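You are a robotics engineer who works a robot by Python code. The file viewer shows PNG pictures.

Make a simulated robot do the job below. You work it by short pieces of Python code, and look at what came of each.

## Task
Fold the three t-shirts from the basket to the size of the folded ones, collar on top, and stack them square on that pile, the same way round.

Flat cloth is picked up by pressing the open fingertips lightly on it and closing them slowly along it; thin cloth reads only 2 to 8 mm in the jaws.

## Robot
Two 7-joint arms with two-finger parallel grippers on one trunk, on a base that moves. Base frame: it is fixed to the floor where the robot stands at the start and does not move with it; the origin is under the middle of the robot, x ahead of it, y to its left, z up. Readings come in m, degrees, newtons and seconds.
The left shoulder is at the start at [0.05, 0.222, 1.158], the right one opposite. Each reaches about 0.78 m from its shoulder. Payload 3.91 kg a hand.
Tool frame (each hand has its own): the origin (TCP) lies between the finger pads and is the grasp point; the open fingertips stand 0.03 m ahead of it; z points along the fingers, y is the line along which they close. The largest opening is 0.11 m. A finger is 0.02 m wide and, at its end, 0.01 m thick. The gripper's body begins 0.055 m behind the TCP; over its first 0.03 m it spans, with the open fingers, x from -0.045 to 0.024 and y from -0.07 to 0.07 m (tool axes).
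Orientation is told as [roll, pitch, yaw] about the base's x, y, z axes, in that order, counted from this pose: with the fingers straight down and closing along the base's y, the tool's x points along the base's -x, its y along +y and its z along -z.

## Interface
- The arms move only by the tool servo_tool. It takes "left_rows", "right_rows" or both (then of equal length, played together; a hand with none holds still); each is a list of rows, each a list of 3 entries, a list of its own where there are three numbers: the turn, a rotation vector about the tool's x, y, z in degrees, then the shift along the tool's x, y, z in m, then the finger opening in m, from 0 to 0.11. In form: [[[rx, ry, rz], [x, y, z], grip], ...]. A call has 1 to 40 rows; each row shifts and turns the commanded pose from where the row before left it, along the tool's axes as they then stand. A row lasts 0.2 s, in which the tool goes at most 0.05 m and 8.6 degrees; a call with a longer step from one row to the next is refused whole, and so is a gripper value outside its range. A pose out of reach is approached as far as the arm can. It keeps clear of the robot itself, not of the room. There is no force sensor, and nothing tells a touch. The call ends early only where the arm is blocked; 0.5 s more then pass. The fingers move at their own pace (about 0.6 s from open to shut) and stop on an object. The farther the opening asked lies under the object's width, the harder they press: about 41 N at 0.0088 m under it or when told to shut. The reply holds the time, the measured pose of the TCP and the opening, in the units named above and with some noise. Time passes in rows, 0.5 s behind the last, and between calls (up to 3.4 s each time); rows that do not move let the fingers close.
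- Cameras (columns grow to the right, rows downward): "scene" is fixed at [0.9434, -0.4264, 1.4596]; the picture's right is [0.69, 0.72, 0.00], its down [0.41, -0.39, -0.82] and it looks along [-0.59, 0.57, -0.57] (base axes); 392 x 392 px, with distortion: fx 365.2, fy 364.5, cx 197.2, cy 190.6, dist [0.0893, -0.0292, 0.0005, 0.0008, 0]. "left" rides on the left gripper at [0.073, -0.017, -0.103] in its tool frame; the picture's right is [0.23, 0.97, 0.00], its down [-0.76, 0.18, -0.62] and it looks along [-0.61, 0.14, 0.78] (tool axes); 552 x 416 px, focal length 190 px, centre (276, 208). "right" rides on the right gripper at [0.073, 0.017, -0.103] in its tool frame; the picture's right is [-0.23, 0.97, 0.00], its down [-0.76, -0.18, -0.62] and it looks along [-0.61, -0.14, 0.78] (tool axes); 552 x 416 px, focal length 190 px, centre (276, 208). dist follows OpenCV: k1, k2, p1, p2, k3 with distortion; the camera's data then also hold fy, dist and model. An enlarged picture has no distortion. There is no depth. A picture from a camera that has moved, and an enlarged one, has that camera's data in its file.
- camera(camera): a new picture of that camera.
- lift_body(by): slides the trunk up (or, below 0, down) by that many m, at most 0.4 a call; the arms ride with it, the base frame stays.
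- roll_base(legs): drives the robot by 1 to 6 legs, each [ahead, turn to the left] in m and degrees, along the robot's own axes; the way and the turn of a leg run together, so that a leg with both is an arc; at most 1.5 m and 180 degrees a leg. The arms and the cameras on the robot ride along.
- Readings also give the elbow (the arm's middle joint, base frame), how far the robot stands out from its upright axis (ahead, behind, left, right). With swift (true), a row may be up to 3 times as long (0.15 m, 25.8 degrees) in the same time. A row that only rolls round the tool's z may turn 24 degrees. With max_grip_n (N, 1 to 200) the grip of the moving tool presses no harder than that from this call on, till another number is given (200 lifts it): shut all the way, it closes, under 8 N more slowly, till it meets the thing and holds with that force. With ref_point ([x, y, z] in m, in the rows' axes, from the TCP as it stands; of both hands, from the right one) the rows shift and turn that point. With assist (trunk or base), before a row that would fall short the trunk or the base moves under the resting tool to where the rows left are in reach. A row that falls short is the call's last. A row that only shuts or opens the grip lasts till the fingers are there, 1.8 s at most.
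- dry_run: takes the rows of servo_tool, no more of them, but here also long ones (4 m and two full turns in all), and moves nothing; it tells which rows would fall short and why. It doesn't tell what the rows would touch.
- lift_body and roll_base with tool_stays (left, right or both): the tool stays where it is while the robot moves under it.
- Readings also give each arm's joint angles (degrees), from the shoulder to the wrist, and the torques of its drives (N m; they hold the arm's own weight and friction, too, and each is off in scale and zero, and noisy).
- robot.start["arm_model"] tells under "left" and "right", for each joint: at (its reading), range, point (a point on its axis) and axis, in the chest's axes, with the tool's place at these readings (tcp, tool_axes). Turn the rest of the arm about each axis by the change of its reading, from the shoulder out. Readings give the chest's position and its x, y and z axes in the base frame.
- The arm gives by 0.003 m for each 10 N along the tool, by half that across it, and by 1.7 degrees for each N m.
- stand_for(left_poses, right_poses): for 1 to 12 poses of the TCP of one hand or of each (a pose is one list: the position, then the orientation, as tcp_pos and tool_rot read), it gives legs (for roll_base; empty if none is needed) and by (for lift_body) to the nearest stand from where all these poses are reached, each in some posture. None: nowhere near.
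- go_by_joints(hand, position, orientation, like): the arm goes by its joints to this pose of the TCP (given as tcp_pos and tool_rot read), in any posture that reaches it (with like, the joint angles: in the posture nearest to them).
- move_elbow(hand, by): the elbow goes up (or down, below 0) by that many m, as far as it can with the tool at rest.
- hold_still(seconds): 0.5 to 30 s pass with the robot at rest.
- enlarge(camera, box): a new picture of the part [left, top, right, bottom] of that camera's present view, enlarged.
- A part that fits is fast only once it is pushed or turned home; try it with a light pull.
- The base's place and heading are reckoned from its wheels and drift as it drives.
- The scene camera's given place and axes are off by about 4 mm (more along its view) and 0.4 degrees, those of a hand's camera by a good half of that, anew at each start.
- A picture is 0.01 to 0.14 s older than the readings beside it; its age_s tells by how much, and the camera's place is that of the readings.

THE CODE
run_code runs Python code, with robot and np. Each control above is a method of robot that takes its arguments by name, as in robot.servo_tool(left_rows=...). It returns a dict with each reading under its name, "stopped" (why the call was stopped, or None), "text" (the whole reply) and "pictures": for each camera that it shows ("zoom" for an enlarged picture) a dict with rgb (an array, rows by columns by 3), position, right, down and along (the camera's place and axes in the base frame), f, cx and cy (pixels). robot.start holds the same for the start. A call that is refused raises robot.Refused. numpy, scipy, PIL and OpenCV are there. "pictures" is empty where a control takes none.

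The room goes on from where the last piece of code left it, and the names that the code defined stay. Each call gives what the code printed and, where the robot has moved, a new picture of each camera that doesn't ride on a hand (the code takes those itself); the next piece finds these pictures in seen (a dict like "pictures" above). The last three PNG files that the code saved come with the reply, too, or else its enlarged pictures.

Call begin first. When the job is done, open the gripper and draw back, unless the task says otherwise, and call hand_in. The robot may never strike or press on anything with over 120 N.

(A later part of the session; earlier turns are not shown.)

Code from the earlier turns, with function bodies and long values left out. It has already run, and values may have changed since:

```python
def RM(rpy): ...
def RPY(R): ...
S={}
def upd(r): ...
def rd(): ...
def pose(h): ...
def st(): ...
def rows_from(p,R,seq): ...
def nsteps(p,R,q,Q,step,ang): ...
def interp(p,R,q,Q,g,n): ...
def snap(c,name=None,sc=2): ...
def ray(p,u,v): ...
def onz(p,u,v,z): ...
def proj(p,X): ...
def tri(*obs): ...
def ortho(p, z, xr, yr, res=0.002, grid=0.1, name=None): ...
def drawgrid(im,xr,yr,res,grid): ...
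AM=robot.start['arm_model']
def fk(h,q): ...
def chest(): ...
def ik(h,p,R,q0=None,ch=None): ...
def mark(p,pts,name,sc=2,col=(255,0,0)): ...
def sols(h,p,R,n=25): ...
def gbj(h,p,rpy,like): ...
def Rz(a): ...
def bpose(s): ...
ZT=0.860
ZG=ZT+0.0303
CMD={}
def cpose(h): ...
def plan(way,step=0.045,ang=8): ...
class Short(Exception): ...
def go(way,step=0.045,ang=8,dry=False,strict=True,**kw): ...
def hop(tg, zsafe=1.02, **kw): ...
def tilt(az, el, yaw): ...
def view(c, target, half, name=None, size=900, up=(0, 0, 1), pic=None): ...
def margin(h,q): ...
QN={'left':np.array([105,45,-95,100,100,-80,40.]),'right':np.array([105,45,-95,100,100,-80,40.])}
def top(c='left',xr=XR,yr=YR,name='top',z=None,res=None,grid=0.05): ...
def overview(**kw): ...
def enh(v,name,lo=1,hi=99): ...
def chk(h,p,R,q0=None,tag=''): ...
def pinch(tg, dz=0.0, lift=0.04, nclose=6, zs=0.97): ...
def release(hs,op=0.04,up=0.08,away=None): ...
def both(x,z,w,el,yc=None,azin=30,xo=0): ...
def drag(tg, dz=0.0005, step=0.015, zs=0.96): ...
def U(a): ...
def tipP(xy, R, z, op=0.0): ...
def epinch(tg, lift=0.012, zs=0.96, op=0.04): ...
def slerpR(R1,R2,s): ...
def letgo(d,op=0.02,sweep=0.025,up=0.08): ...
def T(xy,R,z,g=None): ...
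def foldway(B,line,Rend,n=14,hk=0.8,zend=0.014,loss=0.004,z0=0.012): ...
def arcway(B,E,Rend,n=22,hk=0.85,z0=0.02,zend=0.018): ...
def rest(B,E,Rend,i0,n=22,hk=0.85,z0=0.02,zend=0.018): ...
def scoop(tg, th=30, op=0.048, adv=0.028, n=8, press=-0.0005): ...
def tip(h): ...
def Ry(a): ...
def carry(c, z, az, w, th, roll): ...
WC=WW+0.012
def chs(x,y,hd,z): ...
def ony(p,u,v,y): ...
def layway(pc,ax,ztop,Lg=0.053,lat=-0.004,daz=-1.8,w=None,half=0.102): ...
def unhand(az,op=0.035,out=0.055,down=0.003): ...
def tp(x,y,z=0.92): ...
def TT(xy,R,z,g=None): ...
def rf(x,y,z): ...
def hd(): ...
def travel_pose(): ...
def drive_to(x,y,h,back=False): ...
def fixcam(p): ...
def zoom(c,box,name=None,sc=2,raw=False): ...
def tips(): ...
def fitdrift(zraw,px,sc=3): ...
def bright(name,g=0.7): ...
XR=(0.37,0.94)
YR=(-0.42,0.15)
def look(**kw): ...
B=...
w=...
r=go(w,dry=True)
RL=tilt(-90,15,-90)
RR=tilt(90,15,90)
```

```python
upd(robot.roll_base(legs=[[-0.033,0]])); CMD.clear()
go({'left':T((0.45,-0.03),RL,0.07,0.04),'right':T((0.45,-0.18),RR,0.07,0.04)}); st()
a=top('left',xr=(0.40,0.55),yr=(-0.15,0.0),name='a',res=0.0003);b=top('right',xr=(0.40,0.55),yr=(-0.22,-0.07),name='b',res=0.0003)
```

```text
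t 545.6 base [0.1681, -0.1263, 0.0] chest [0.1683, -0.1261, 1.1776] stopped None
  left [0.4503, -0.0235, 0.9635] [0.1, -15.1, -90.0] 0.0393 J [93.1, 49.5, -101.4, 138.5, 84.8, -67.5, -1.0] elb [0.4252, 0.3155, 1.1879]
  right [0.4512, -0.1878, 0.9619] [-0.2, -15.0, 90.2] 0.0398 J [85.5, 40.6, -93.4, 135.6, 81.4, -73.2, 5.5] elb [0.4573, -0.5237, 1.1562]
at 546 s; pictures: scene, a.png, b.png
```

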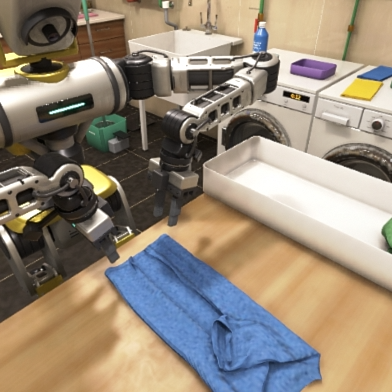

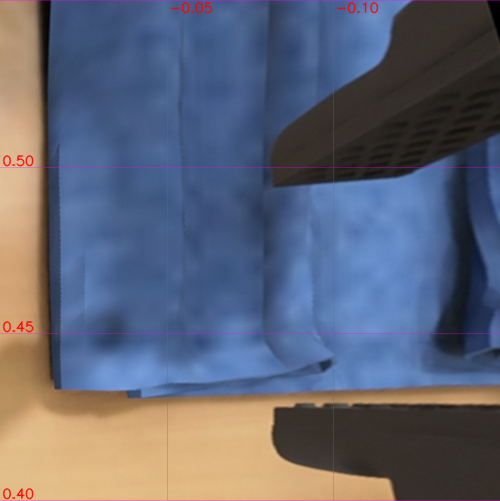

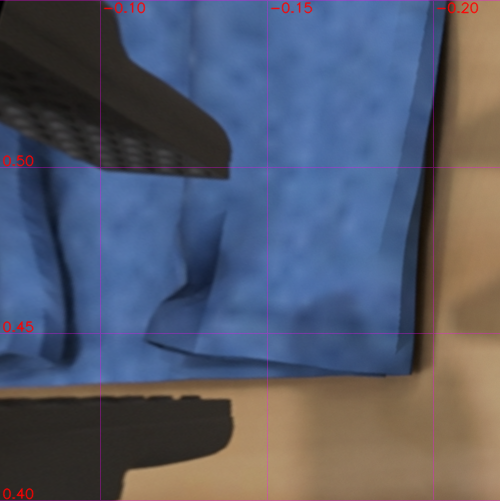

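```python
B=epinch({'left':((0.433,-0.040),0,RL,0.026,0.0),'right':((0.438,-0.170),0,RR,0.026,0.0)},lift=0.015,op=0.04,zs=0.93)
w=arcway(B,{'left':(0.824,-0.047),'right':(0.826,-0.179)},{'left':tilt(-30,32,-90),'right':tilt(30,32,90)},z0=0.015,zend=0.02,hk=0.72)
r=go(w,dry=True)
if 'every' in r['text']:
    go(w[:11]); view('scene',[0.64,-0.11,0.93],0.2,'a')
```

```text
{'left': 0.0079, 'right': 0.0034}
every row is in reach (rows 22)
at 552 s; pictures: scene, a.png
```

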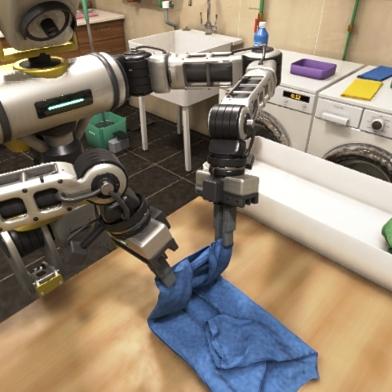

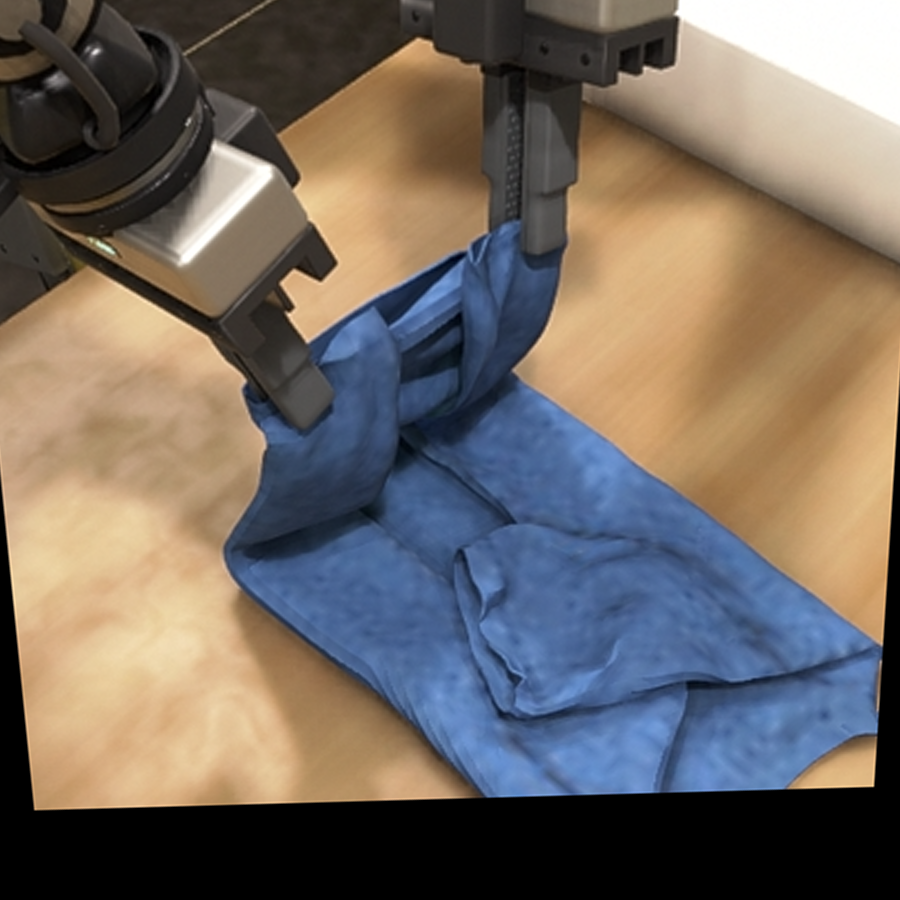

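```python
go(w[11:]); view('scene',[0.75,-0.08,0.88],0.14,'b'); zoom('right',[76,0,476,290],'right');zoom('left',[76,0,476,290],'left');
```

```text
at 556 s; pictures: scene, b.png, right.png, left.png
```

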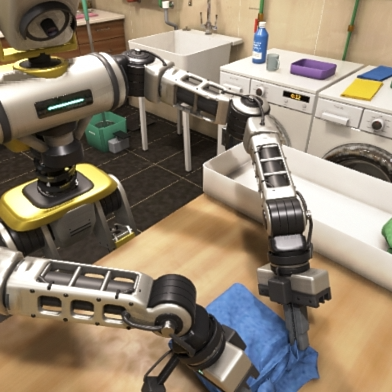

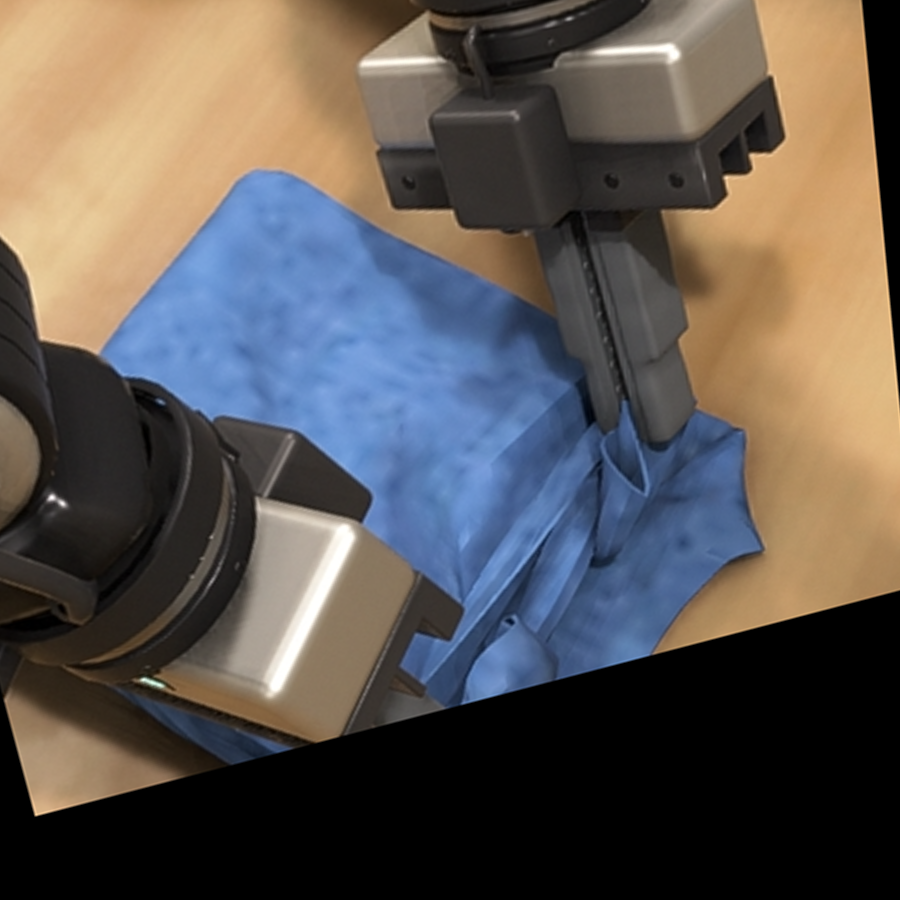

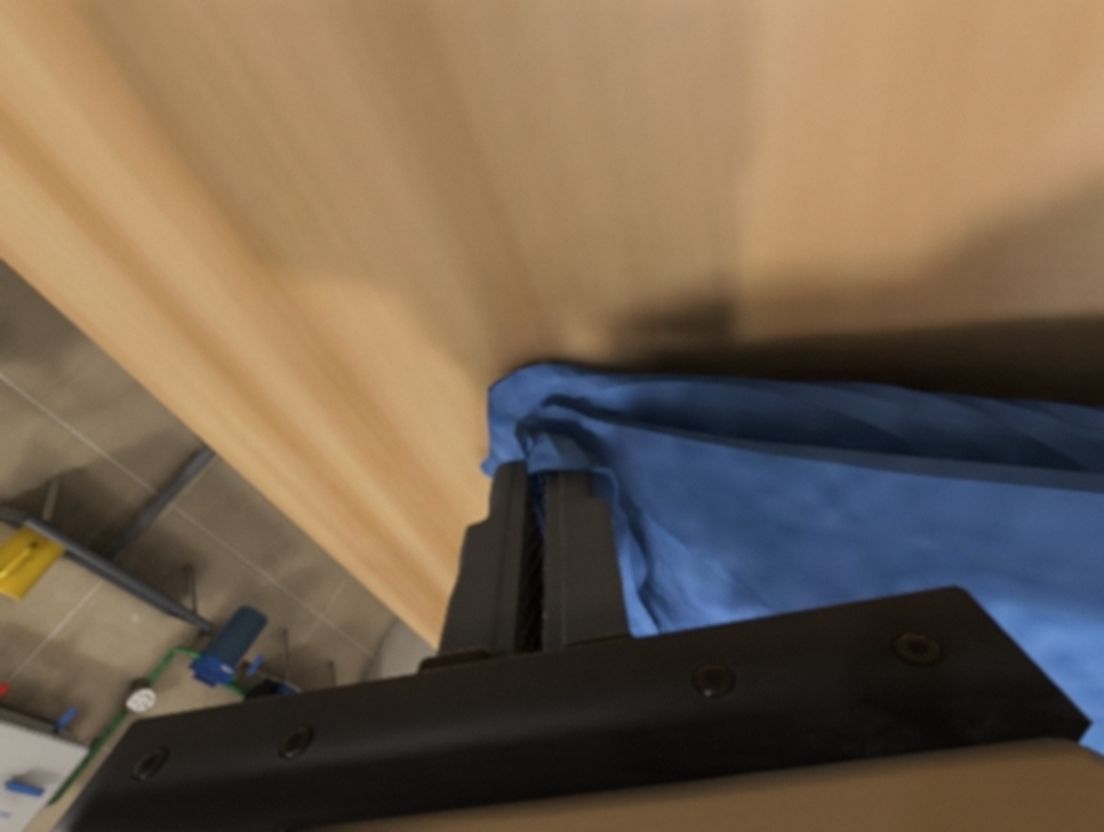

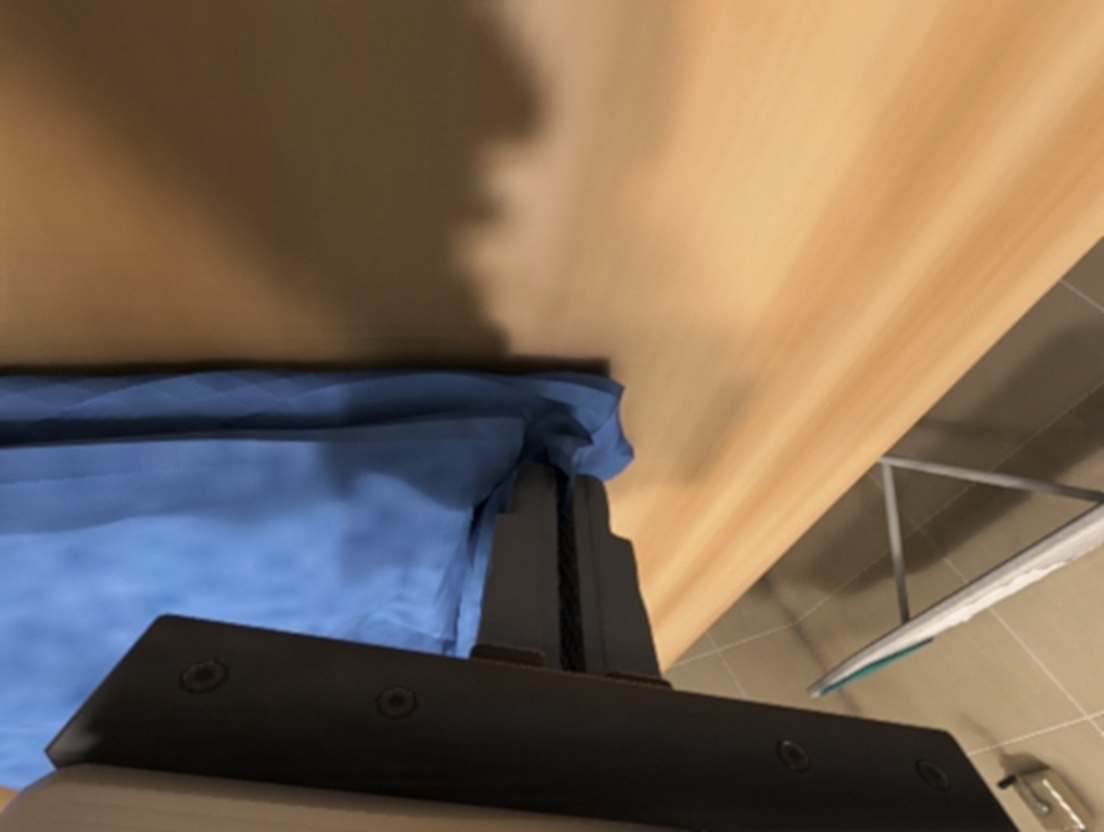

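```python
letgo({'left':0,'right':0},sweep=0.014,up=0.07)
hop({'left':([0.65,0.03,1.08],tilt(0,0,-30),0.11),'right':([0.65,-0.3,1.05],[0,0,40],0.11)},zsafe=0.98)
OV=([0.52,-0.12,1.27],tilt(0,5,-14),0.11)
pt=look(xr=(0.58,0.92),yr=(-0.28,0.06),z=0.88);va=view('scene',[0.75,-0.10,0.875],0.15,'a')
```

```text
at 564 s; pictures: scene, top.png, a.png
```

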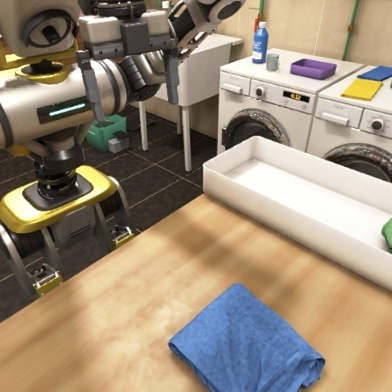

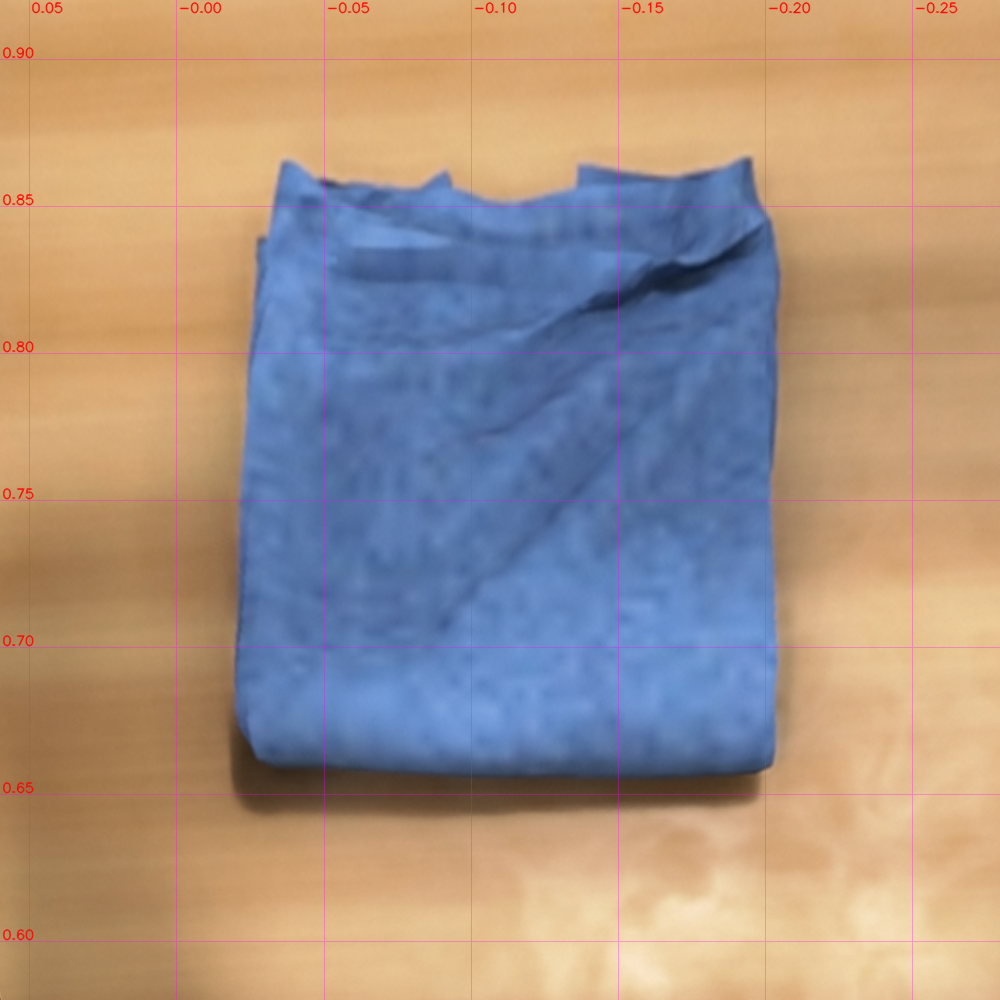

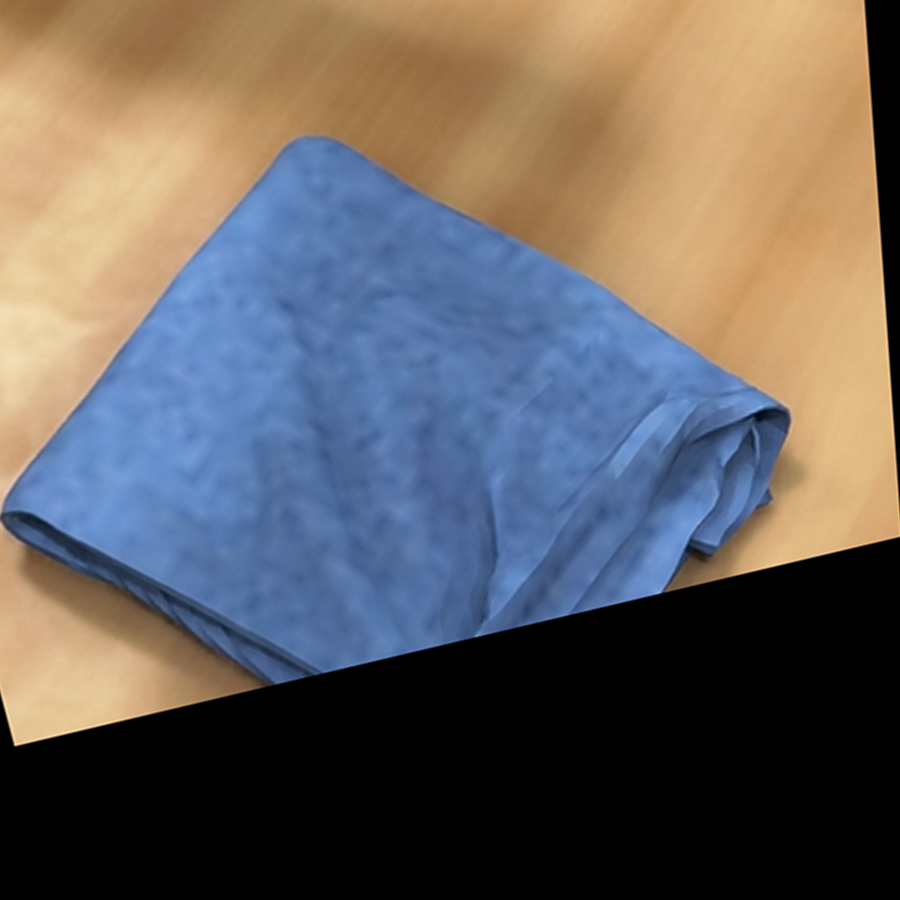

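```python
c0=(0.728,-0.112)
hop({'left':T(c0,RM([0,0,-1]),0.06,0.11)},zsafe=1.0)
for z in(0.02,0.013,0.009):
    go({'left':T(c0,RM([0,0,-1]),z)},step=0.012); print(z,S['left_tcp_pos'][2]-ZG)
go([{'left':T((0.64,-0.115),RM([0,0,-30]),0.009)},{'left':T((0.59,-0.12),RM([0,0,-100]),0.009)},{'left':T((0.58,-0.122),RM([0,0,-177.5]),0.009)}],ang=7,step=0.015)
go({'left':T((0.58,-0.122),RM([0,0,-177.5]),0.1)},step=0.02)
go({'left':([0.55,-0.1,1.1],[0,0,-90])})
pt=look(xr=(0.38,0.72),yr=(-0.29,0.05),z=0.88);va=view('scene',[0.55,-0.12,0.875],0.15,'a')
```

```text
0.02 0.019600000000000062
0.013 0.014100000000000001
0.009 0.010199999999999987
at 583 s; pictures: scene, top.png, a.png
```

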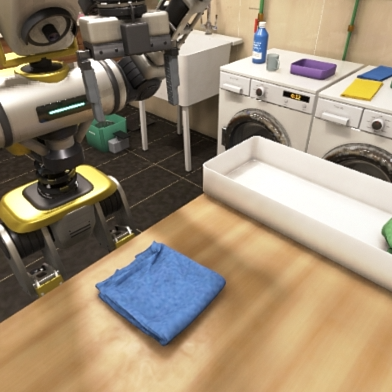

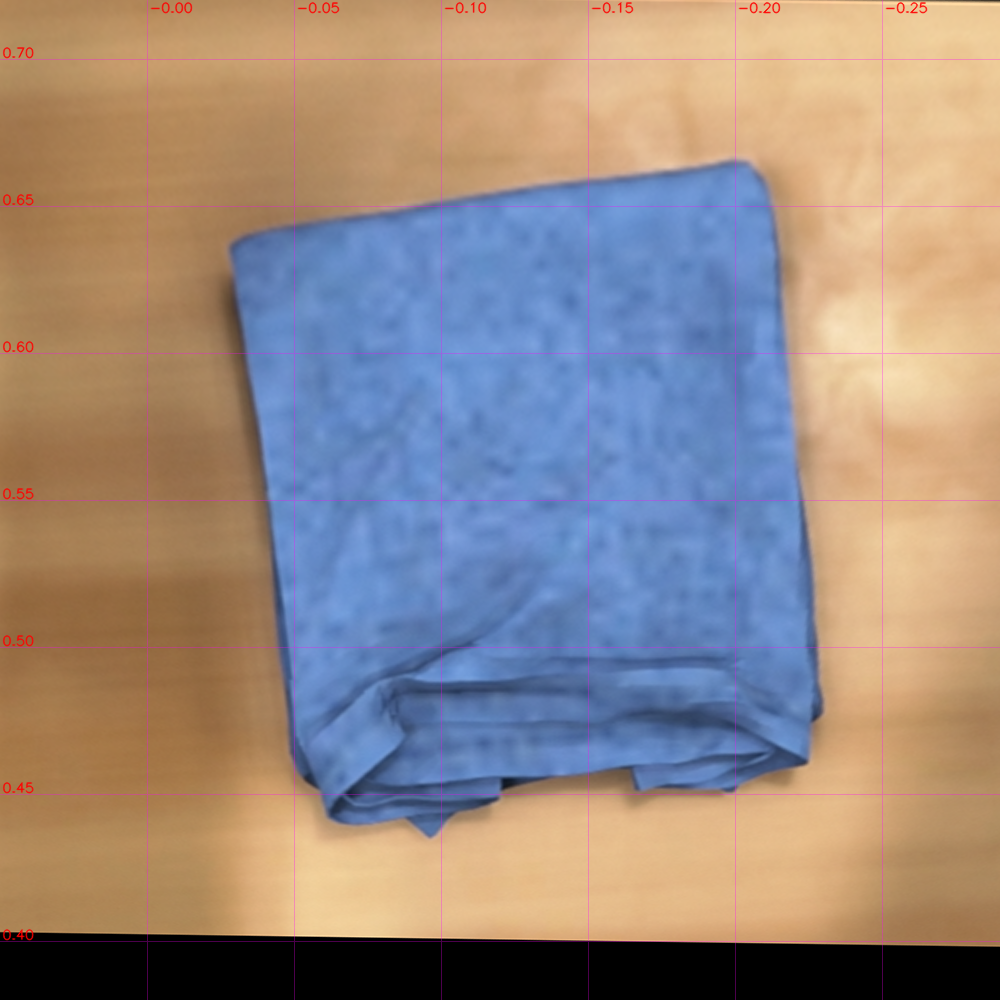

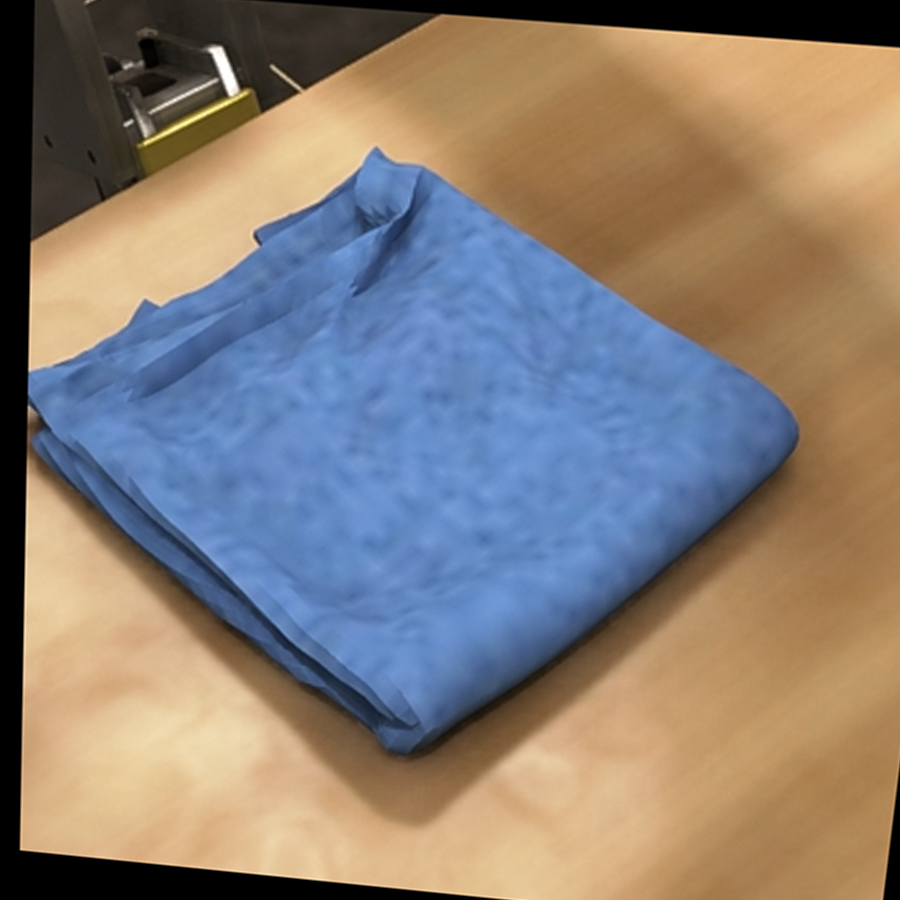

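```python
RL=RM([0,0,6])
hop({'left':T((0.515,-0.135),RL,0.05,0.05)},zsafe=1.0)
go([{'left':T((0.515,-0.135),RL,0.019),'step':0.012},{'left':T((0.455,-0.141),RL,0.017),'step':0.008},{'left':T((0.45,-0.141),RL,0.07),'step':0.02},{'left':([0.52,-0.1,1.1],)}])
upd(robot.roll_base(legs=[[-0.11,0]])); CMD.clear(); st()
OV2=([0.42,-0.12,1.2],tilt(0,3,-10),0.11)
go({'left':OV2}); pt=top('left',xr=(0.34,0.70),yr=(-0.31,0.05),z=0.875)
def tedge(p):
    im=ortho(p,ZT,(0.33,0.43),(-0.31,0.05),res=0.0005,grid=0).astype(float)
    wood=(im[...,0]>110)&(im[...,0]>im[...,2]*1.3); out=[]
    for c in range(10,im.shape[1],40):
        r=np.where(wood[:,c])[0]
        if len(r)>5 and r.max()<195: out.append((0.05-c*0.0005,0.43-r.max()*0.0005))
    out=np.array(out); k=np.polyfit(out[:,0],out[:,1],1); print('edge x at y=-0.13',np.polyval(k,-0.13),'az',-np.degrees(np.arctan(k[0])),'n',len(out),'res',np.abs(np.polyval(k,out[:,0])-out[:,1]).max()); return k
KE=tedge(pt)
```

```text
t 592.6 base [0.0612, -0.1297, 0.3] chest [0.0605, -0.1271, 1.1769] stopped None
  left [0.4115, -0.0985, 1.0984] [0.1, 0.1, 6.1] 0.05 J [132.7, 17.0, -114.3, 108.0, 127.7, -71.6, 81.7] elb [0.3255, 0.1657, 1.3682]
  right [0.4539, -0.4821, 1.0983] [0.0, 0.0, 29.9] 0.1099 J [89.3, 71.2, -67.5, 106.2, 96.0, -110.9, 6.3] elb [0.2261, -0.6225, 1.1819]
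edge x at y=-0.13 0.3819269435844512 az 3.2972190422850844 n 18 res 0.001002751977984273
at 594 s; pictures: scene, top.png
```

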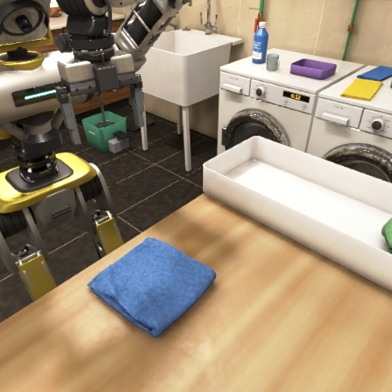

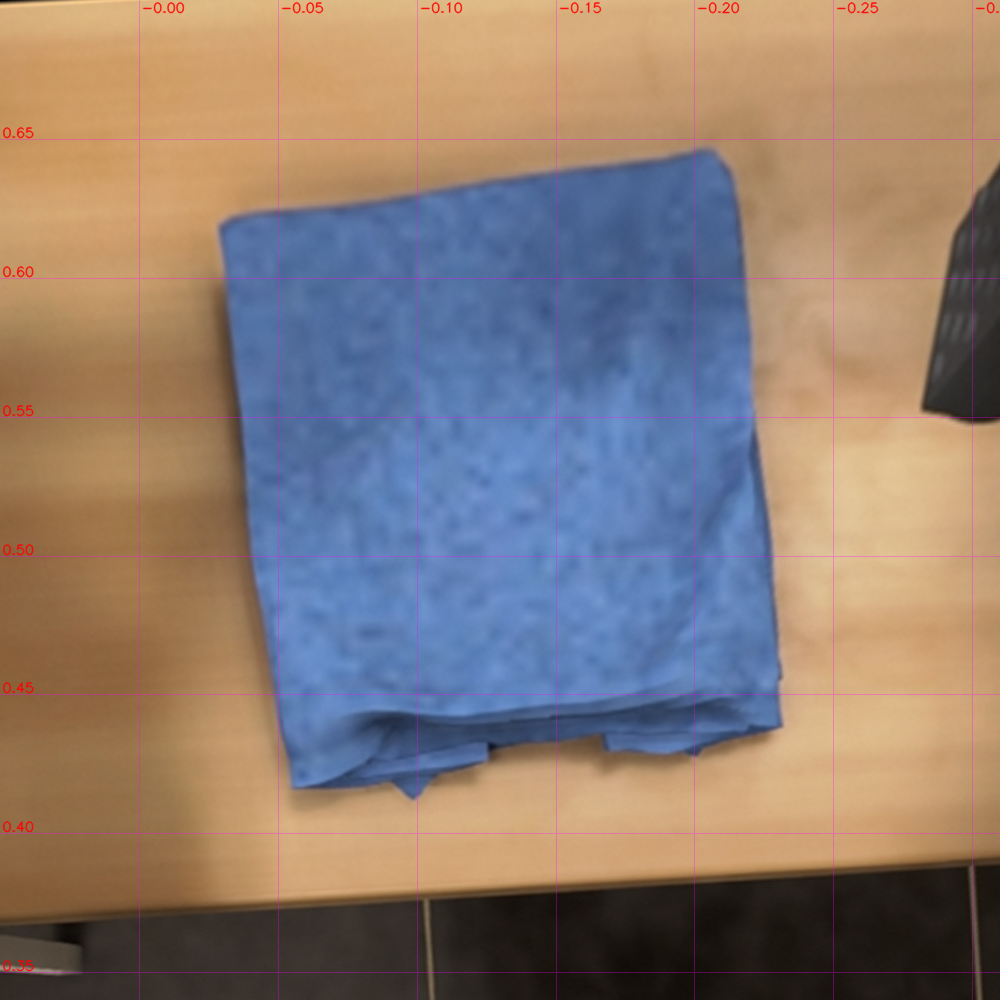

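```python
c0=(0.555,-0.129)
hop({'left':T(c0,RM([0,0,6.8]),0.05,0.11)},zsafe=1.0)
go([{'left':T(c0,RM([0,0,6.8]),0.010),'step':0.012},{'left':(None,),'n':1},{'left':T((0.459,-0.128),RM([0,0,3.3]),0.010),'step':0.012},{'left':T((0.459,-0.128),RM([0,0,3.3]),0.08),'step':0.02}])
OV3=([0.36,-0.12,1.15],tilt(0,0,-5),0.11)
go({'left':OV3}); pt=top('left',xr=(0.28,0.58),yr=(-0.28,0.02),z=0.872); va=view('scene',[0.42,-0.13,0.87],0.15,'a')
```

```text
at 601 s; pictures: scene, top.png, a.png
```

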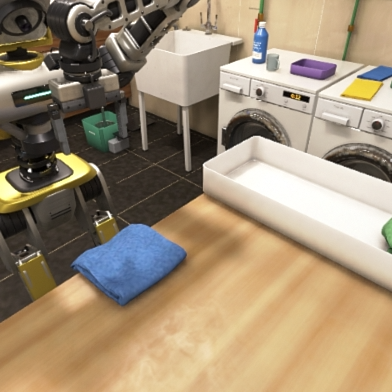

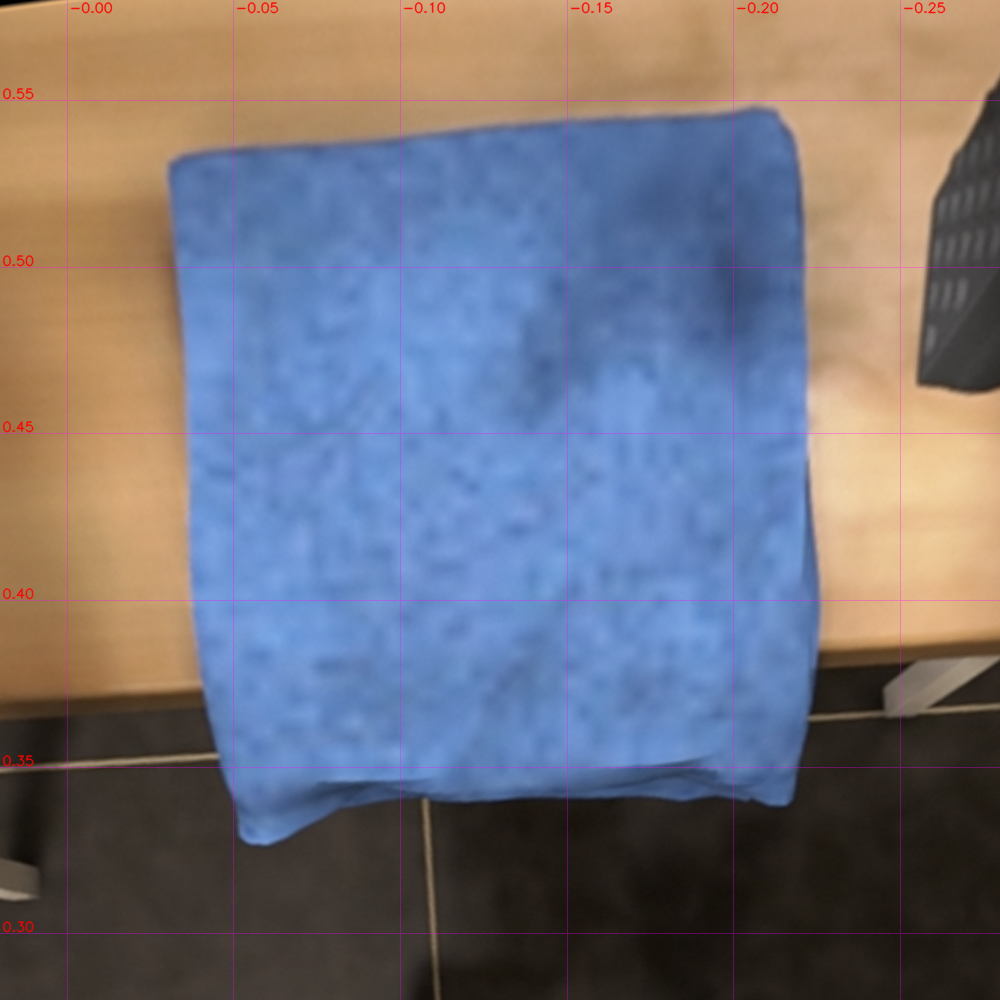

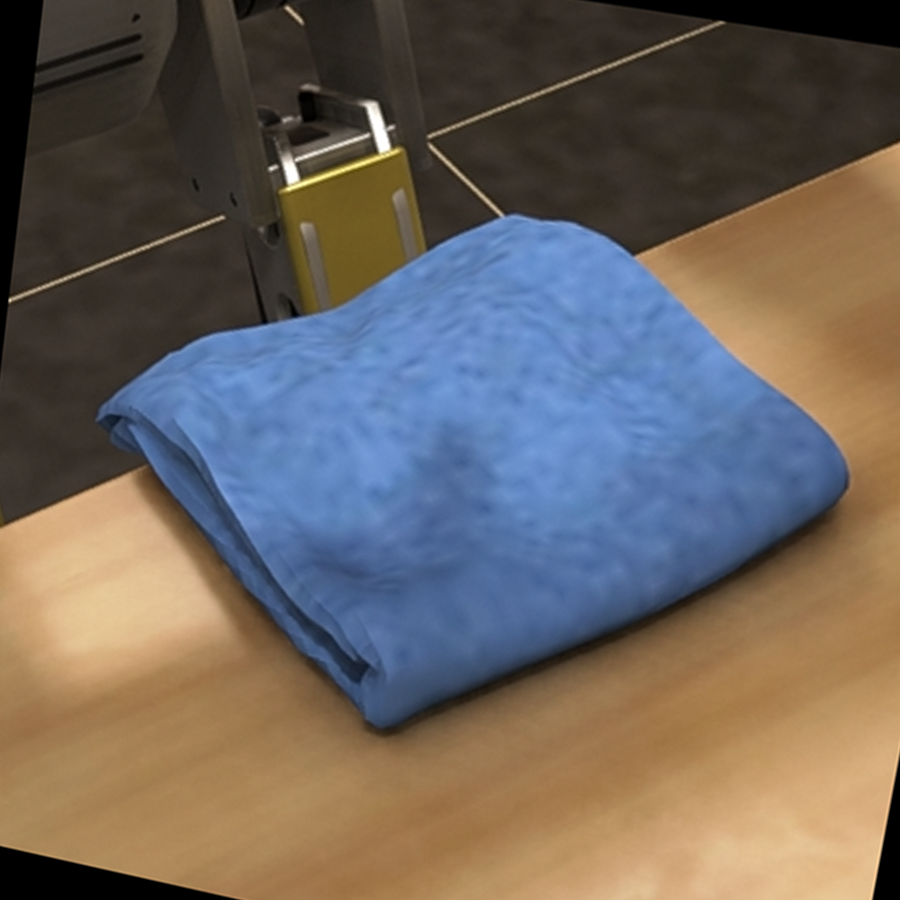

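```python
st()
```

```text
t 601.4 base [0.0608, -0.1297, 0.3] chest [0.059, -0.1274, 1.1767] stopped None
  left [0.3592, -0.1174, 1.1527] [0.0, 0.0, -5.4] 0.1099 J [134.9, 17.2, -101.4, 110.2, 131.7, -80.1, 79.3] elb [0.3162, 0.1644, 1.3811]
  right [0.4531, -0.4819, 1.0987] [0.0, 0.0, 29.9] 0.1099 J [89.3, 71.2, -67.5, 106.2, 96.0, -110.9, 6.3] elb [0.2235, -0.6252, 1.1805]
at 601 s; pictures: none, as the robot has not moved
```

```python
p=top('left',xr=(0.28,0.60),yr=(-0.29,0.03),name='top',z=ZT+0.02)
zs=zoom('scene',[0,0,392,392],name='sc')
```

```text
at 601 s; pictures: top.png, sc.png
```

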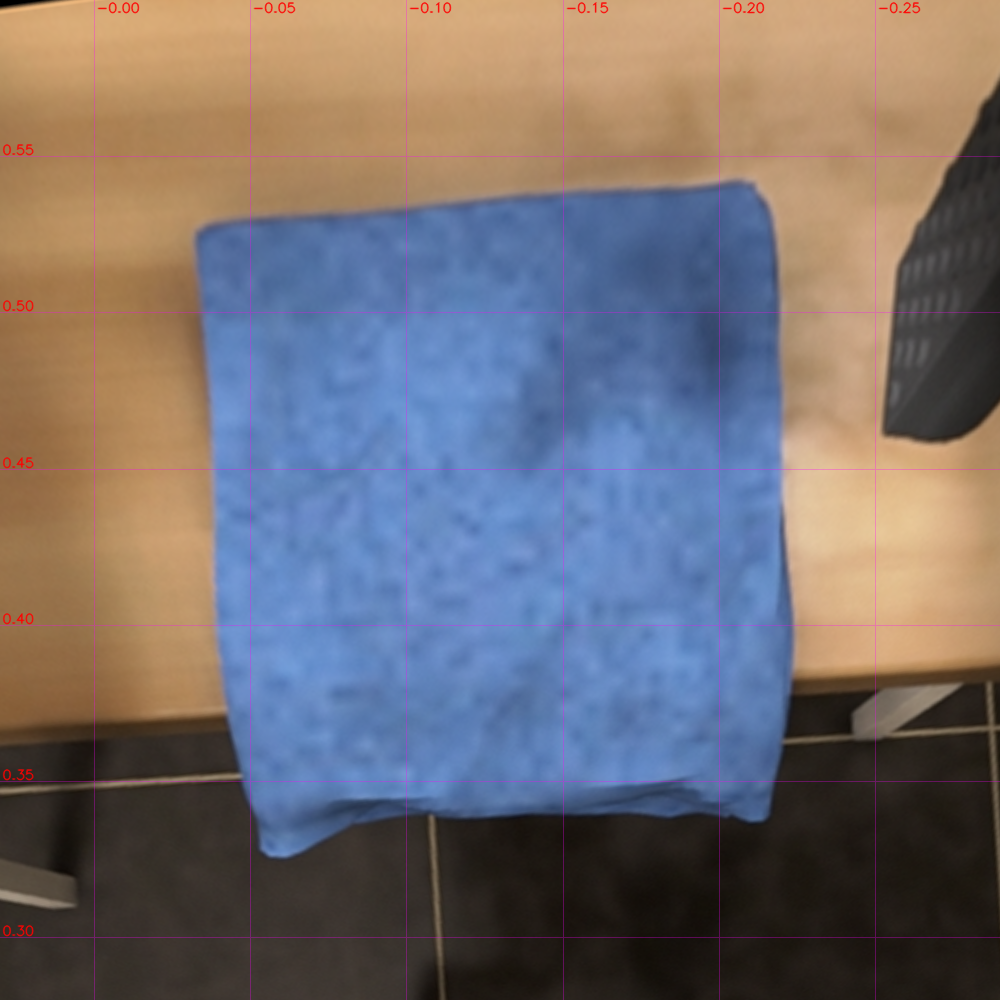

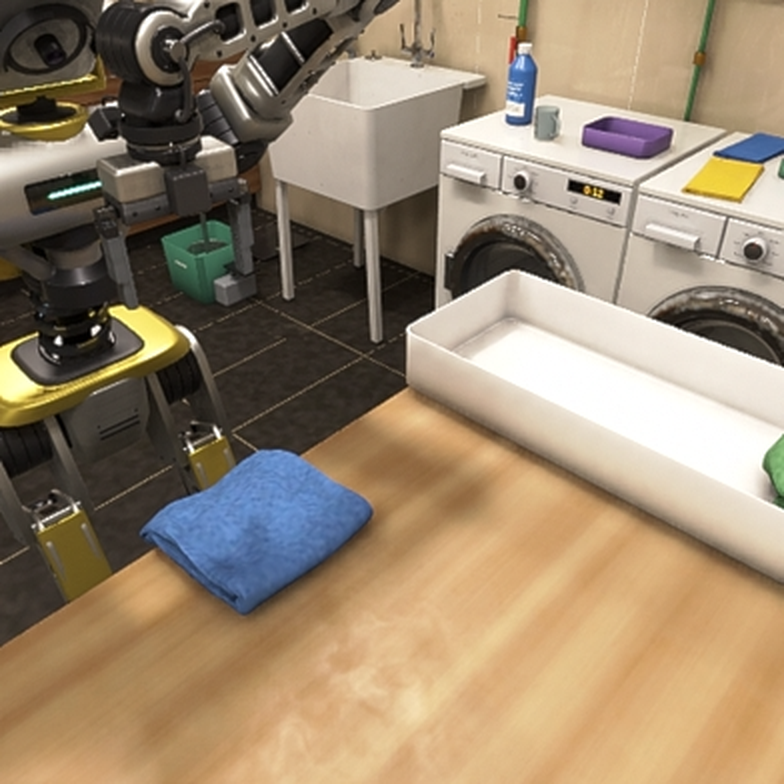

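```python
def carry2(c,z,az,w,th,roll,droop=0):
    d={}
    for h,s in(('left',1),('right',-1)):
        # droop: in-plane turn of the fingers toward the fold end (downward when hanging)
        R=Rz(az)@Ry(-roll)@Rz(-s*droop)@tilt(-90*s,th,0); t=np.array([c[0],c[1],z])+U(az+90)*s*w/2
        d[h]=(t-0.03*R[:,2],R)
    return d
print(AM['left']['range'])
AX=3.3
FP=[(0.368,0.868,133,180,0),(0.38,0.93,122,155,5),(0.42,1.0,104,125,14),(0.48,1.05,80,92,18),(0.50,1.10,62,60,10),(0.50,1.12,55,35,0)]
for h in('left','right'):
    q=QN[h].copy(); q[6]=-100 if h=='left' else 120
    for x,z,th,ro,dr in FP:
        d=carry2([x,-0.132],z,AX,WC,th,ro,dr)[h]
        q=chk(h,d[0],d[1],q,tag=str(d[1][:,2].round(2)))
```

```text
[[-66.0, 170.0], [-23.0, 147.0], [-147.0, 147.0], [2.0, 144.0], [-164.0, 164.0], [-115.0, 115.0], [-172.0, 172.0]]
[ 0.04 -0.73 -0.68] left [ 0.36 -0.04  0.89] [  72.   61. -106.  128.   85.  -27. -121.] err 0.0 margin 16.0
[-0.11 -0.85 -0.51] left [ 0.38 -0.04  0.95] [  66.   64.  -91.  121.  126.  -39. -132.] err 0.0 margin 23.0
[-0.01 -0.94 -0.33] left [ 0.42 -0.04  1.01] [  67.   66.  -85.  119.  144.  -37. -112.] err 0.0 margin 20.0
[ 0.24 -0.92 -0.3 ] left [ 0.47 -0.04  1.06] [ 82.  66. -93. 121. 144. -22. -72.] err 0.0 margin 20.0
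[ 0.38 -0.85 -0.37] left [ 0.48 -0.04  1.11] [ 125.   60. -130.  125.  154.   -9.  -34.] err 0.0 margin 10.0
[ 0.38 -0.8  -0.47] left [ 0.48 -0.04  1.13] [ 141.   52. -141.  124.  161.  -12.   -4.] err 0.0 margin 3.0
[-0.04  0.73 -0.68] right [ 0.37 -0.22  0.89] [ 103.   48. -144.  122.  161.  -13.  169.] err 7.7 margin 3.0
[-0.21  0.83 -0.51] right [ 0.39 -0.22  0.95] [  83.   63. -120.  116.  161.  -35.  169.] err 66.8 margin 3.0
[-0.12  0.94 -0.33] right [ 0.43 -0.23  1.01] [ 17.  66. -53. 123. 161. -24. 169.] err 156.9 margin 3.0
[ 0.13  0.95 -0.3 ] right [ 0.48 -0.23  1.06] [ -2.   8. -38. 141. 161.  58. 169.] err 195.5 margin 3.0
[ 0.28  0.89 -0.37] right [ 0.5  -0.23  1.11] [ 21. -20. -25. 141. 161. 109. 169.] err 163.0 margin 3.0
[ 0.28  0.84 -0.47] right [ 0.5  -0.22  1.13] [ 25. -20. -19. 139. 161. 112. 169.] err 169.2 margin 3.0
at 601 s; pictures: none, as the robot has not moved
```

```python
for h in('right',):
    q=np.array([72.,61,-106,128,85,-27,-121])
    for x,z,th,ro,dr in FP:
        d=carry2([x,-0.132],z,AX,WC,th,ro,dr)[h]
        q=chk(h,d[0],d[1],q,tag=str(d[1][:,2].round(2)))
```

```text
[-0.04  0.73 -0.68] right [ 0.37 -0.22  0.89] [  70.   61. -102.  123.  101.  -33. -141.] err 0.0 margin 21.0
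[-0.21  0.83 -0.51] right [ 0.39 -0.22  0.95] [  63.   62.  -85.  115.  129.  -49. -139.] err 0.0 margin 29.0
[-0.12  0.94 -0.33] right [ 0.43 -0.23  1.01] [  62.   63.  -77.  112.  144.  -49. -114.] err 0.0 margin 20.0
[ 0.13  0.95 -0.3 ] right [ 0.48 -0.23  1.06] [ 74.  65. -82. 113. 146. -36. -77.] err 0.0 margin 18.0
[ 0.28  0.89 -0.37] right [ 0.5  -0.23  1.11] [ 97.  65. -98. 118. 136. -27. -24.] err 0.0 margin 26.0
[ 0.28  0.84 -0.47] right [ 0.5  -0.22  1.13] [ 114.   62. -108.  118.  133.  -30.   13.] err 0.0 margin 26.0
at 601 s; pictures: none, as the robot has not moved
```

```python
def gR(h,L=47): 
    s=1 if h=='left' else -1
    return Rz(AX)@Ry(-180)@tilt(-90*s,180-L,0)
go([{'left':([0.38,0.06,1.10],[0,0,-60],0.06),'right':([0.39,-0.33,1.08],[0,0,70],0.06)},
    {'left':([0.37,0.06,1.05],tilt(-90,25,-120),0.06),'right':([0.38,-0.32,1.05],tilt(90,25,125),0.06)},
    {'left':TT([0.335,0.01],gR('left',55),0.93,0.06),'right':TT([0.35,-0.275],gR('right',55),0.93,0.06)}])
st()
a=view('left',[0.37,-0.045,0.865],0.08,'vl'); b=view('right',[0.38,-0.22,0.865],0.08,'vr')
```

```text
t 606.8 base [0.0608, -0.1297, 0.3] chest [0.0598, -0.1258, 1.1787] stopped None
  left [0.3321, 0.0328, 0.9459] [55.0, -0.1, -176.4] 0.0603 J [78.8, 85.4, -109.6, 134.4, 123.6, -32.4, -162.7] elb [0.1482, 0.3945, 1.1618]
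  right [0.3499, -0.3002, 0.9454] [-54.7, 0.3, -176.8] 0.0598 J [49.1, 82.6, -74.7, 127.0, 126.9, -45.0, -168.5] elb [0.161, -0.6422, 1.144]
at 607 s; pictures: scene, vl.png, vr.png
```

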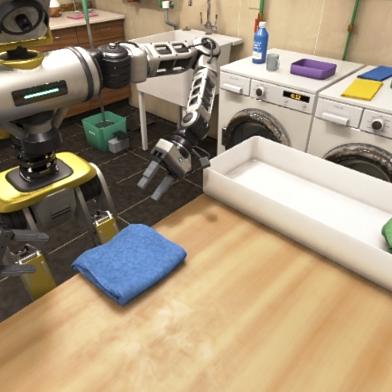

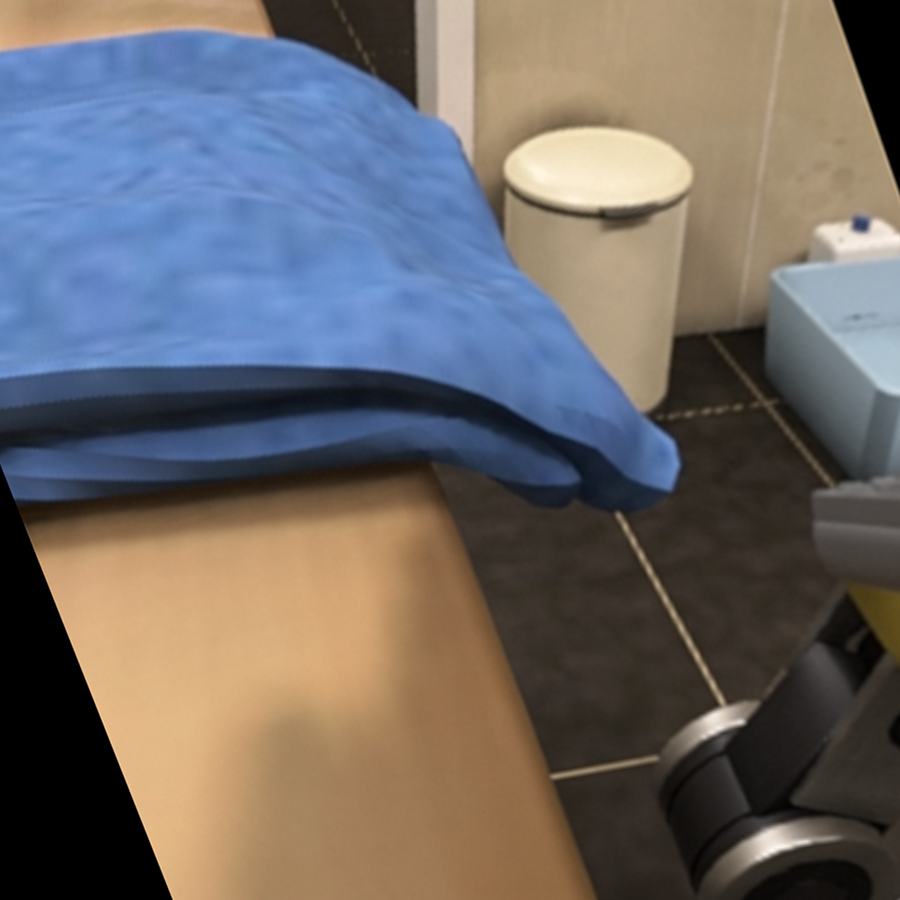

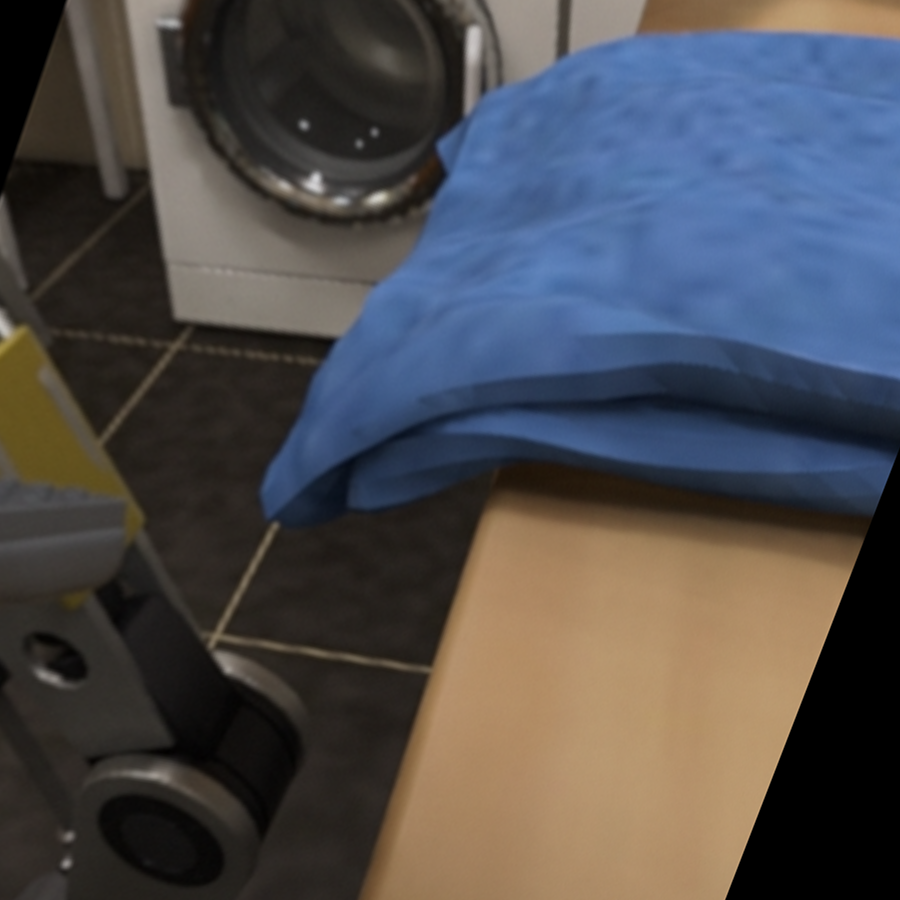

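```python
def ony(p,u,v,y):
    d=ray(p,u,v); return p['position']+d*(y-p['position'][1])/d[1]
print('L edge',onz(a,432,463,ZT),onz(a,590,880,ZT))
print('R edge',onz(b,497,470,ZT),onz(b,372,880,ZT))
for n,(u,v) in dict(low=(570,500),hem=(675,480),hemb=(640,508),topedge=(430,378),lowtop=(440,425)).items(): print('L',n,ony(a,u,v,-0.048).round(4),ony(a,u,v,-0.055).round(4))
for n,(u,v) in dict(low=(352,505),hem=(265,500),hemb=(300,527),topedge=(500,385),lowtop=(480,420)).items(): print('R',n,ony(b,u,v,-0.219).round(4),ony(b,u,v,-0.212).round(4))
for (u,v) in [(278,855),(755,820)]:
    X=np.array([0.60-v*0.00032,0.03-u*0.00032,ZT+0.02]); uv=proj(p,X)
    print(tri((p,*uv),(a,672,478)) if u<500 else tri((p,*uv),(b,267,500)))
```

```text
L edge [ 0.3718 -0.0476  0.86  ] [0.3659 0.0424 0.86  ]
R edge [ 0.3883 -0.2161  0.86  ] [ 0.3939 -0.3033  0.86  ]
L low [ 0.3453 -0.048   0.8479] [ 0.3432 -0.055   0.8424]
L hem [ 0.3248 -0.048   0.8502] [ 0.3219 -0.055   0.8447]
L hemb [ 0.3312 -0.048   0.8442] [ 0.3286 -0.055   0.8385]
L topedge [ 0.3719 -0.048   0.8779] [ 0.3709 -0.055   0.8735]
L lowtop [ 0.3702 -0.048   0.8679] [ 0.3692 -0.055   0.8631]
R low [ 0.361  -0.219   0.8483] [ 0.3582 -0.212   0.8424]
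R hem [ 0.343  -0.219   0.8457] [ 0.3395 -0.212   0.8397]
R hemb [ 0.3499 -0.219   0.8405] [ 0.3466 -0.212   0.8342]
R topedge [ 0.3891 -0.219   0.8801] [ 0.3875 -0.212   0.8755]
R lowtop [ 0.3857 -0.219   0.8723] [ 0.384  -0.212   0.8674]
(array([ 0.3271, -0.052 ,  0.8487]), [4.3, 16.1])
(array([ 0.3429, -0.2191,  0.8456]), [0.7, 2.4])
at 607 s; pictures: none, as the robot has not moved
```

```python
def gR(h,L=52,dr=8):
    s=1 if h=='left' else -1
    return Rz(AX)@Ry(-180)@Rz(-s*dr)@tilt(-90*s,180-L,0)
EDG={'left':np.array([0.3590,-0.048,0]),'right':np.array([0.3755,-0.218,0])}
def lowp(a,z,o,g=None):
    d={}
    for h,s in(('left',1),('right',-1)):
        R=gR(h); yu=R[:,1]*np.sign(R[2,1]); P=EDG[h]+U(AX-90*s)*a+[0,0,z]
        d[h]=(P+yu*o/2-0.03*R[:,2],R,o if g is None else g)
    return d
print(gR('left').round(2),gR('right').round(2))
W1=[lowp(-0.03,0.865,0.07),{**lowp(-0.017,0.832,0.07),'step':0.012},{**lowp(0.012,0.832,0.07),'step':0.008},{**lowp(0.027,0.842,0.054),'n':4,'slowgrip':1}]
go(W1,dry=True)
go(W1[:2]); st()
a=view('left',[0.36,-0.05,0.86],0.06,'vl'); b=view('right',[0.375,-0.22,0.86],0.06,'vr')
```

```text
[[ 0.98  0.12  0.15]
 [ 0.2  -0.6  -0.77]
 [-0.    0.79 -0.62]] [[ 1.   -0.05  0.06]
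 [-0.08 -0.61  0.79]
 [-0.   -0.79 -0.62]]
every row is in reach (rows 13)
short right 0.033 1 [0.3774, -0.2482, 0.9094] [-51.3, 1.0, 174.6] [49.8, 70.9, -79.3, 127.2, 99.9, -33.5, -140.0]
['t: 608.7', "left joints allow a turn about the tool's z of: [180.0, -290.0]", "right joints allow a turn about the tool's z of: [360.0, -30.0]", 'stopped in row 5 (right hand): the arm was blocked; the commanded pose is now the measured one']
Traceback (most recent call last):
  File "code117", line 15, in <module>
    go(W1[:2]); st()
    ~~^^^^^^^^
  File "code22", line 45, in go
    if strict: raise Short()
               ^^^^^^^^^^^^^
Short
at 609 s; pictures: scene
```

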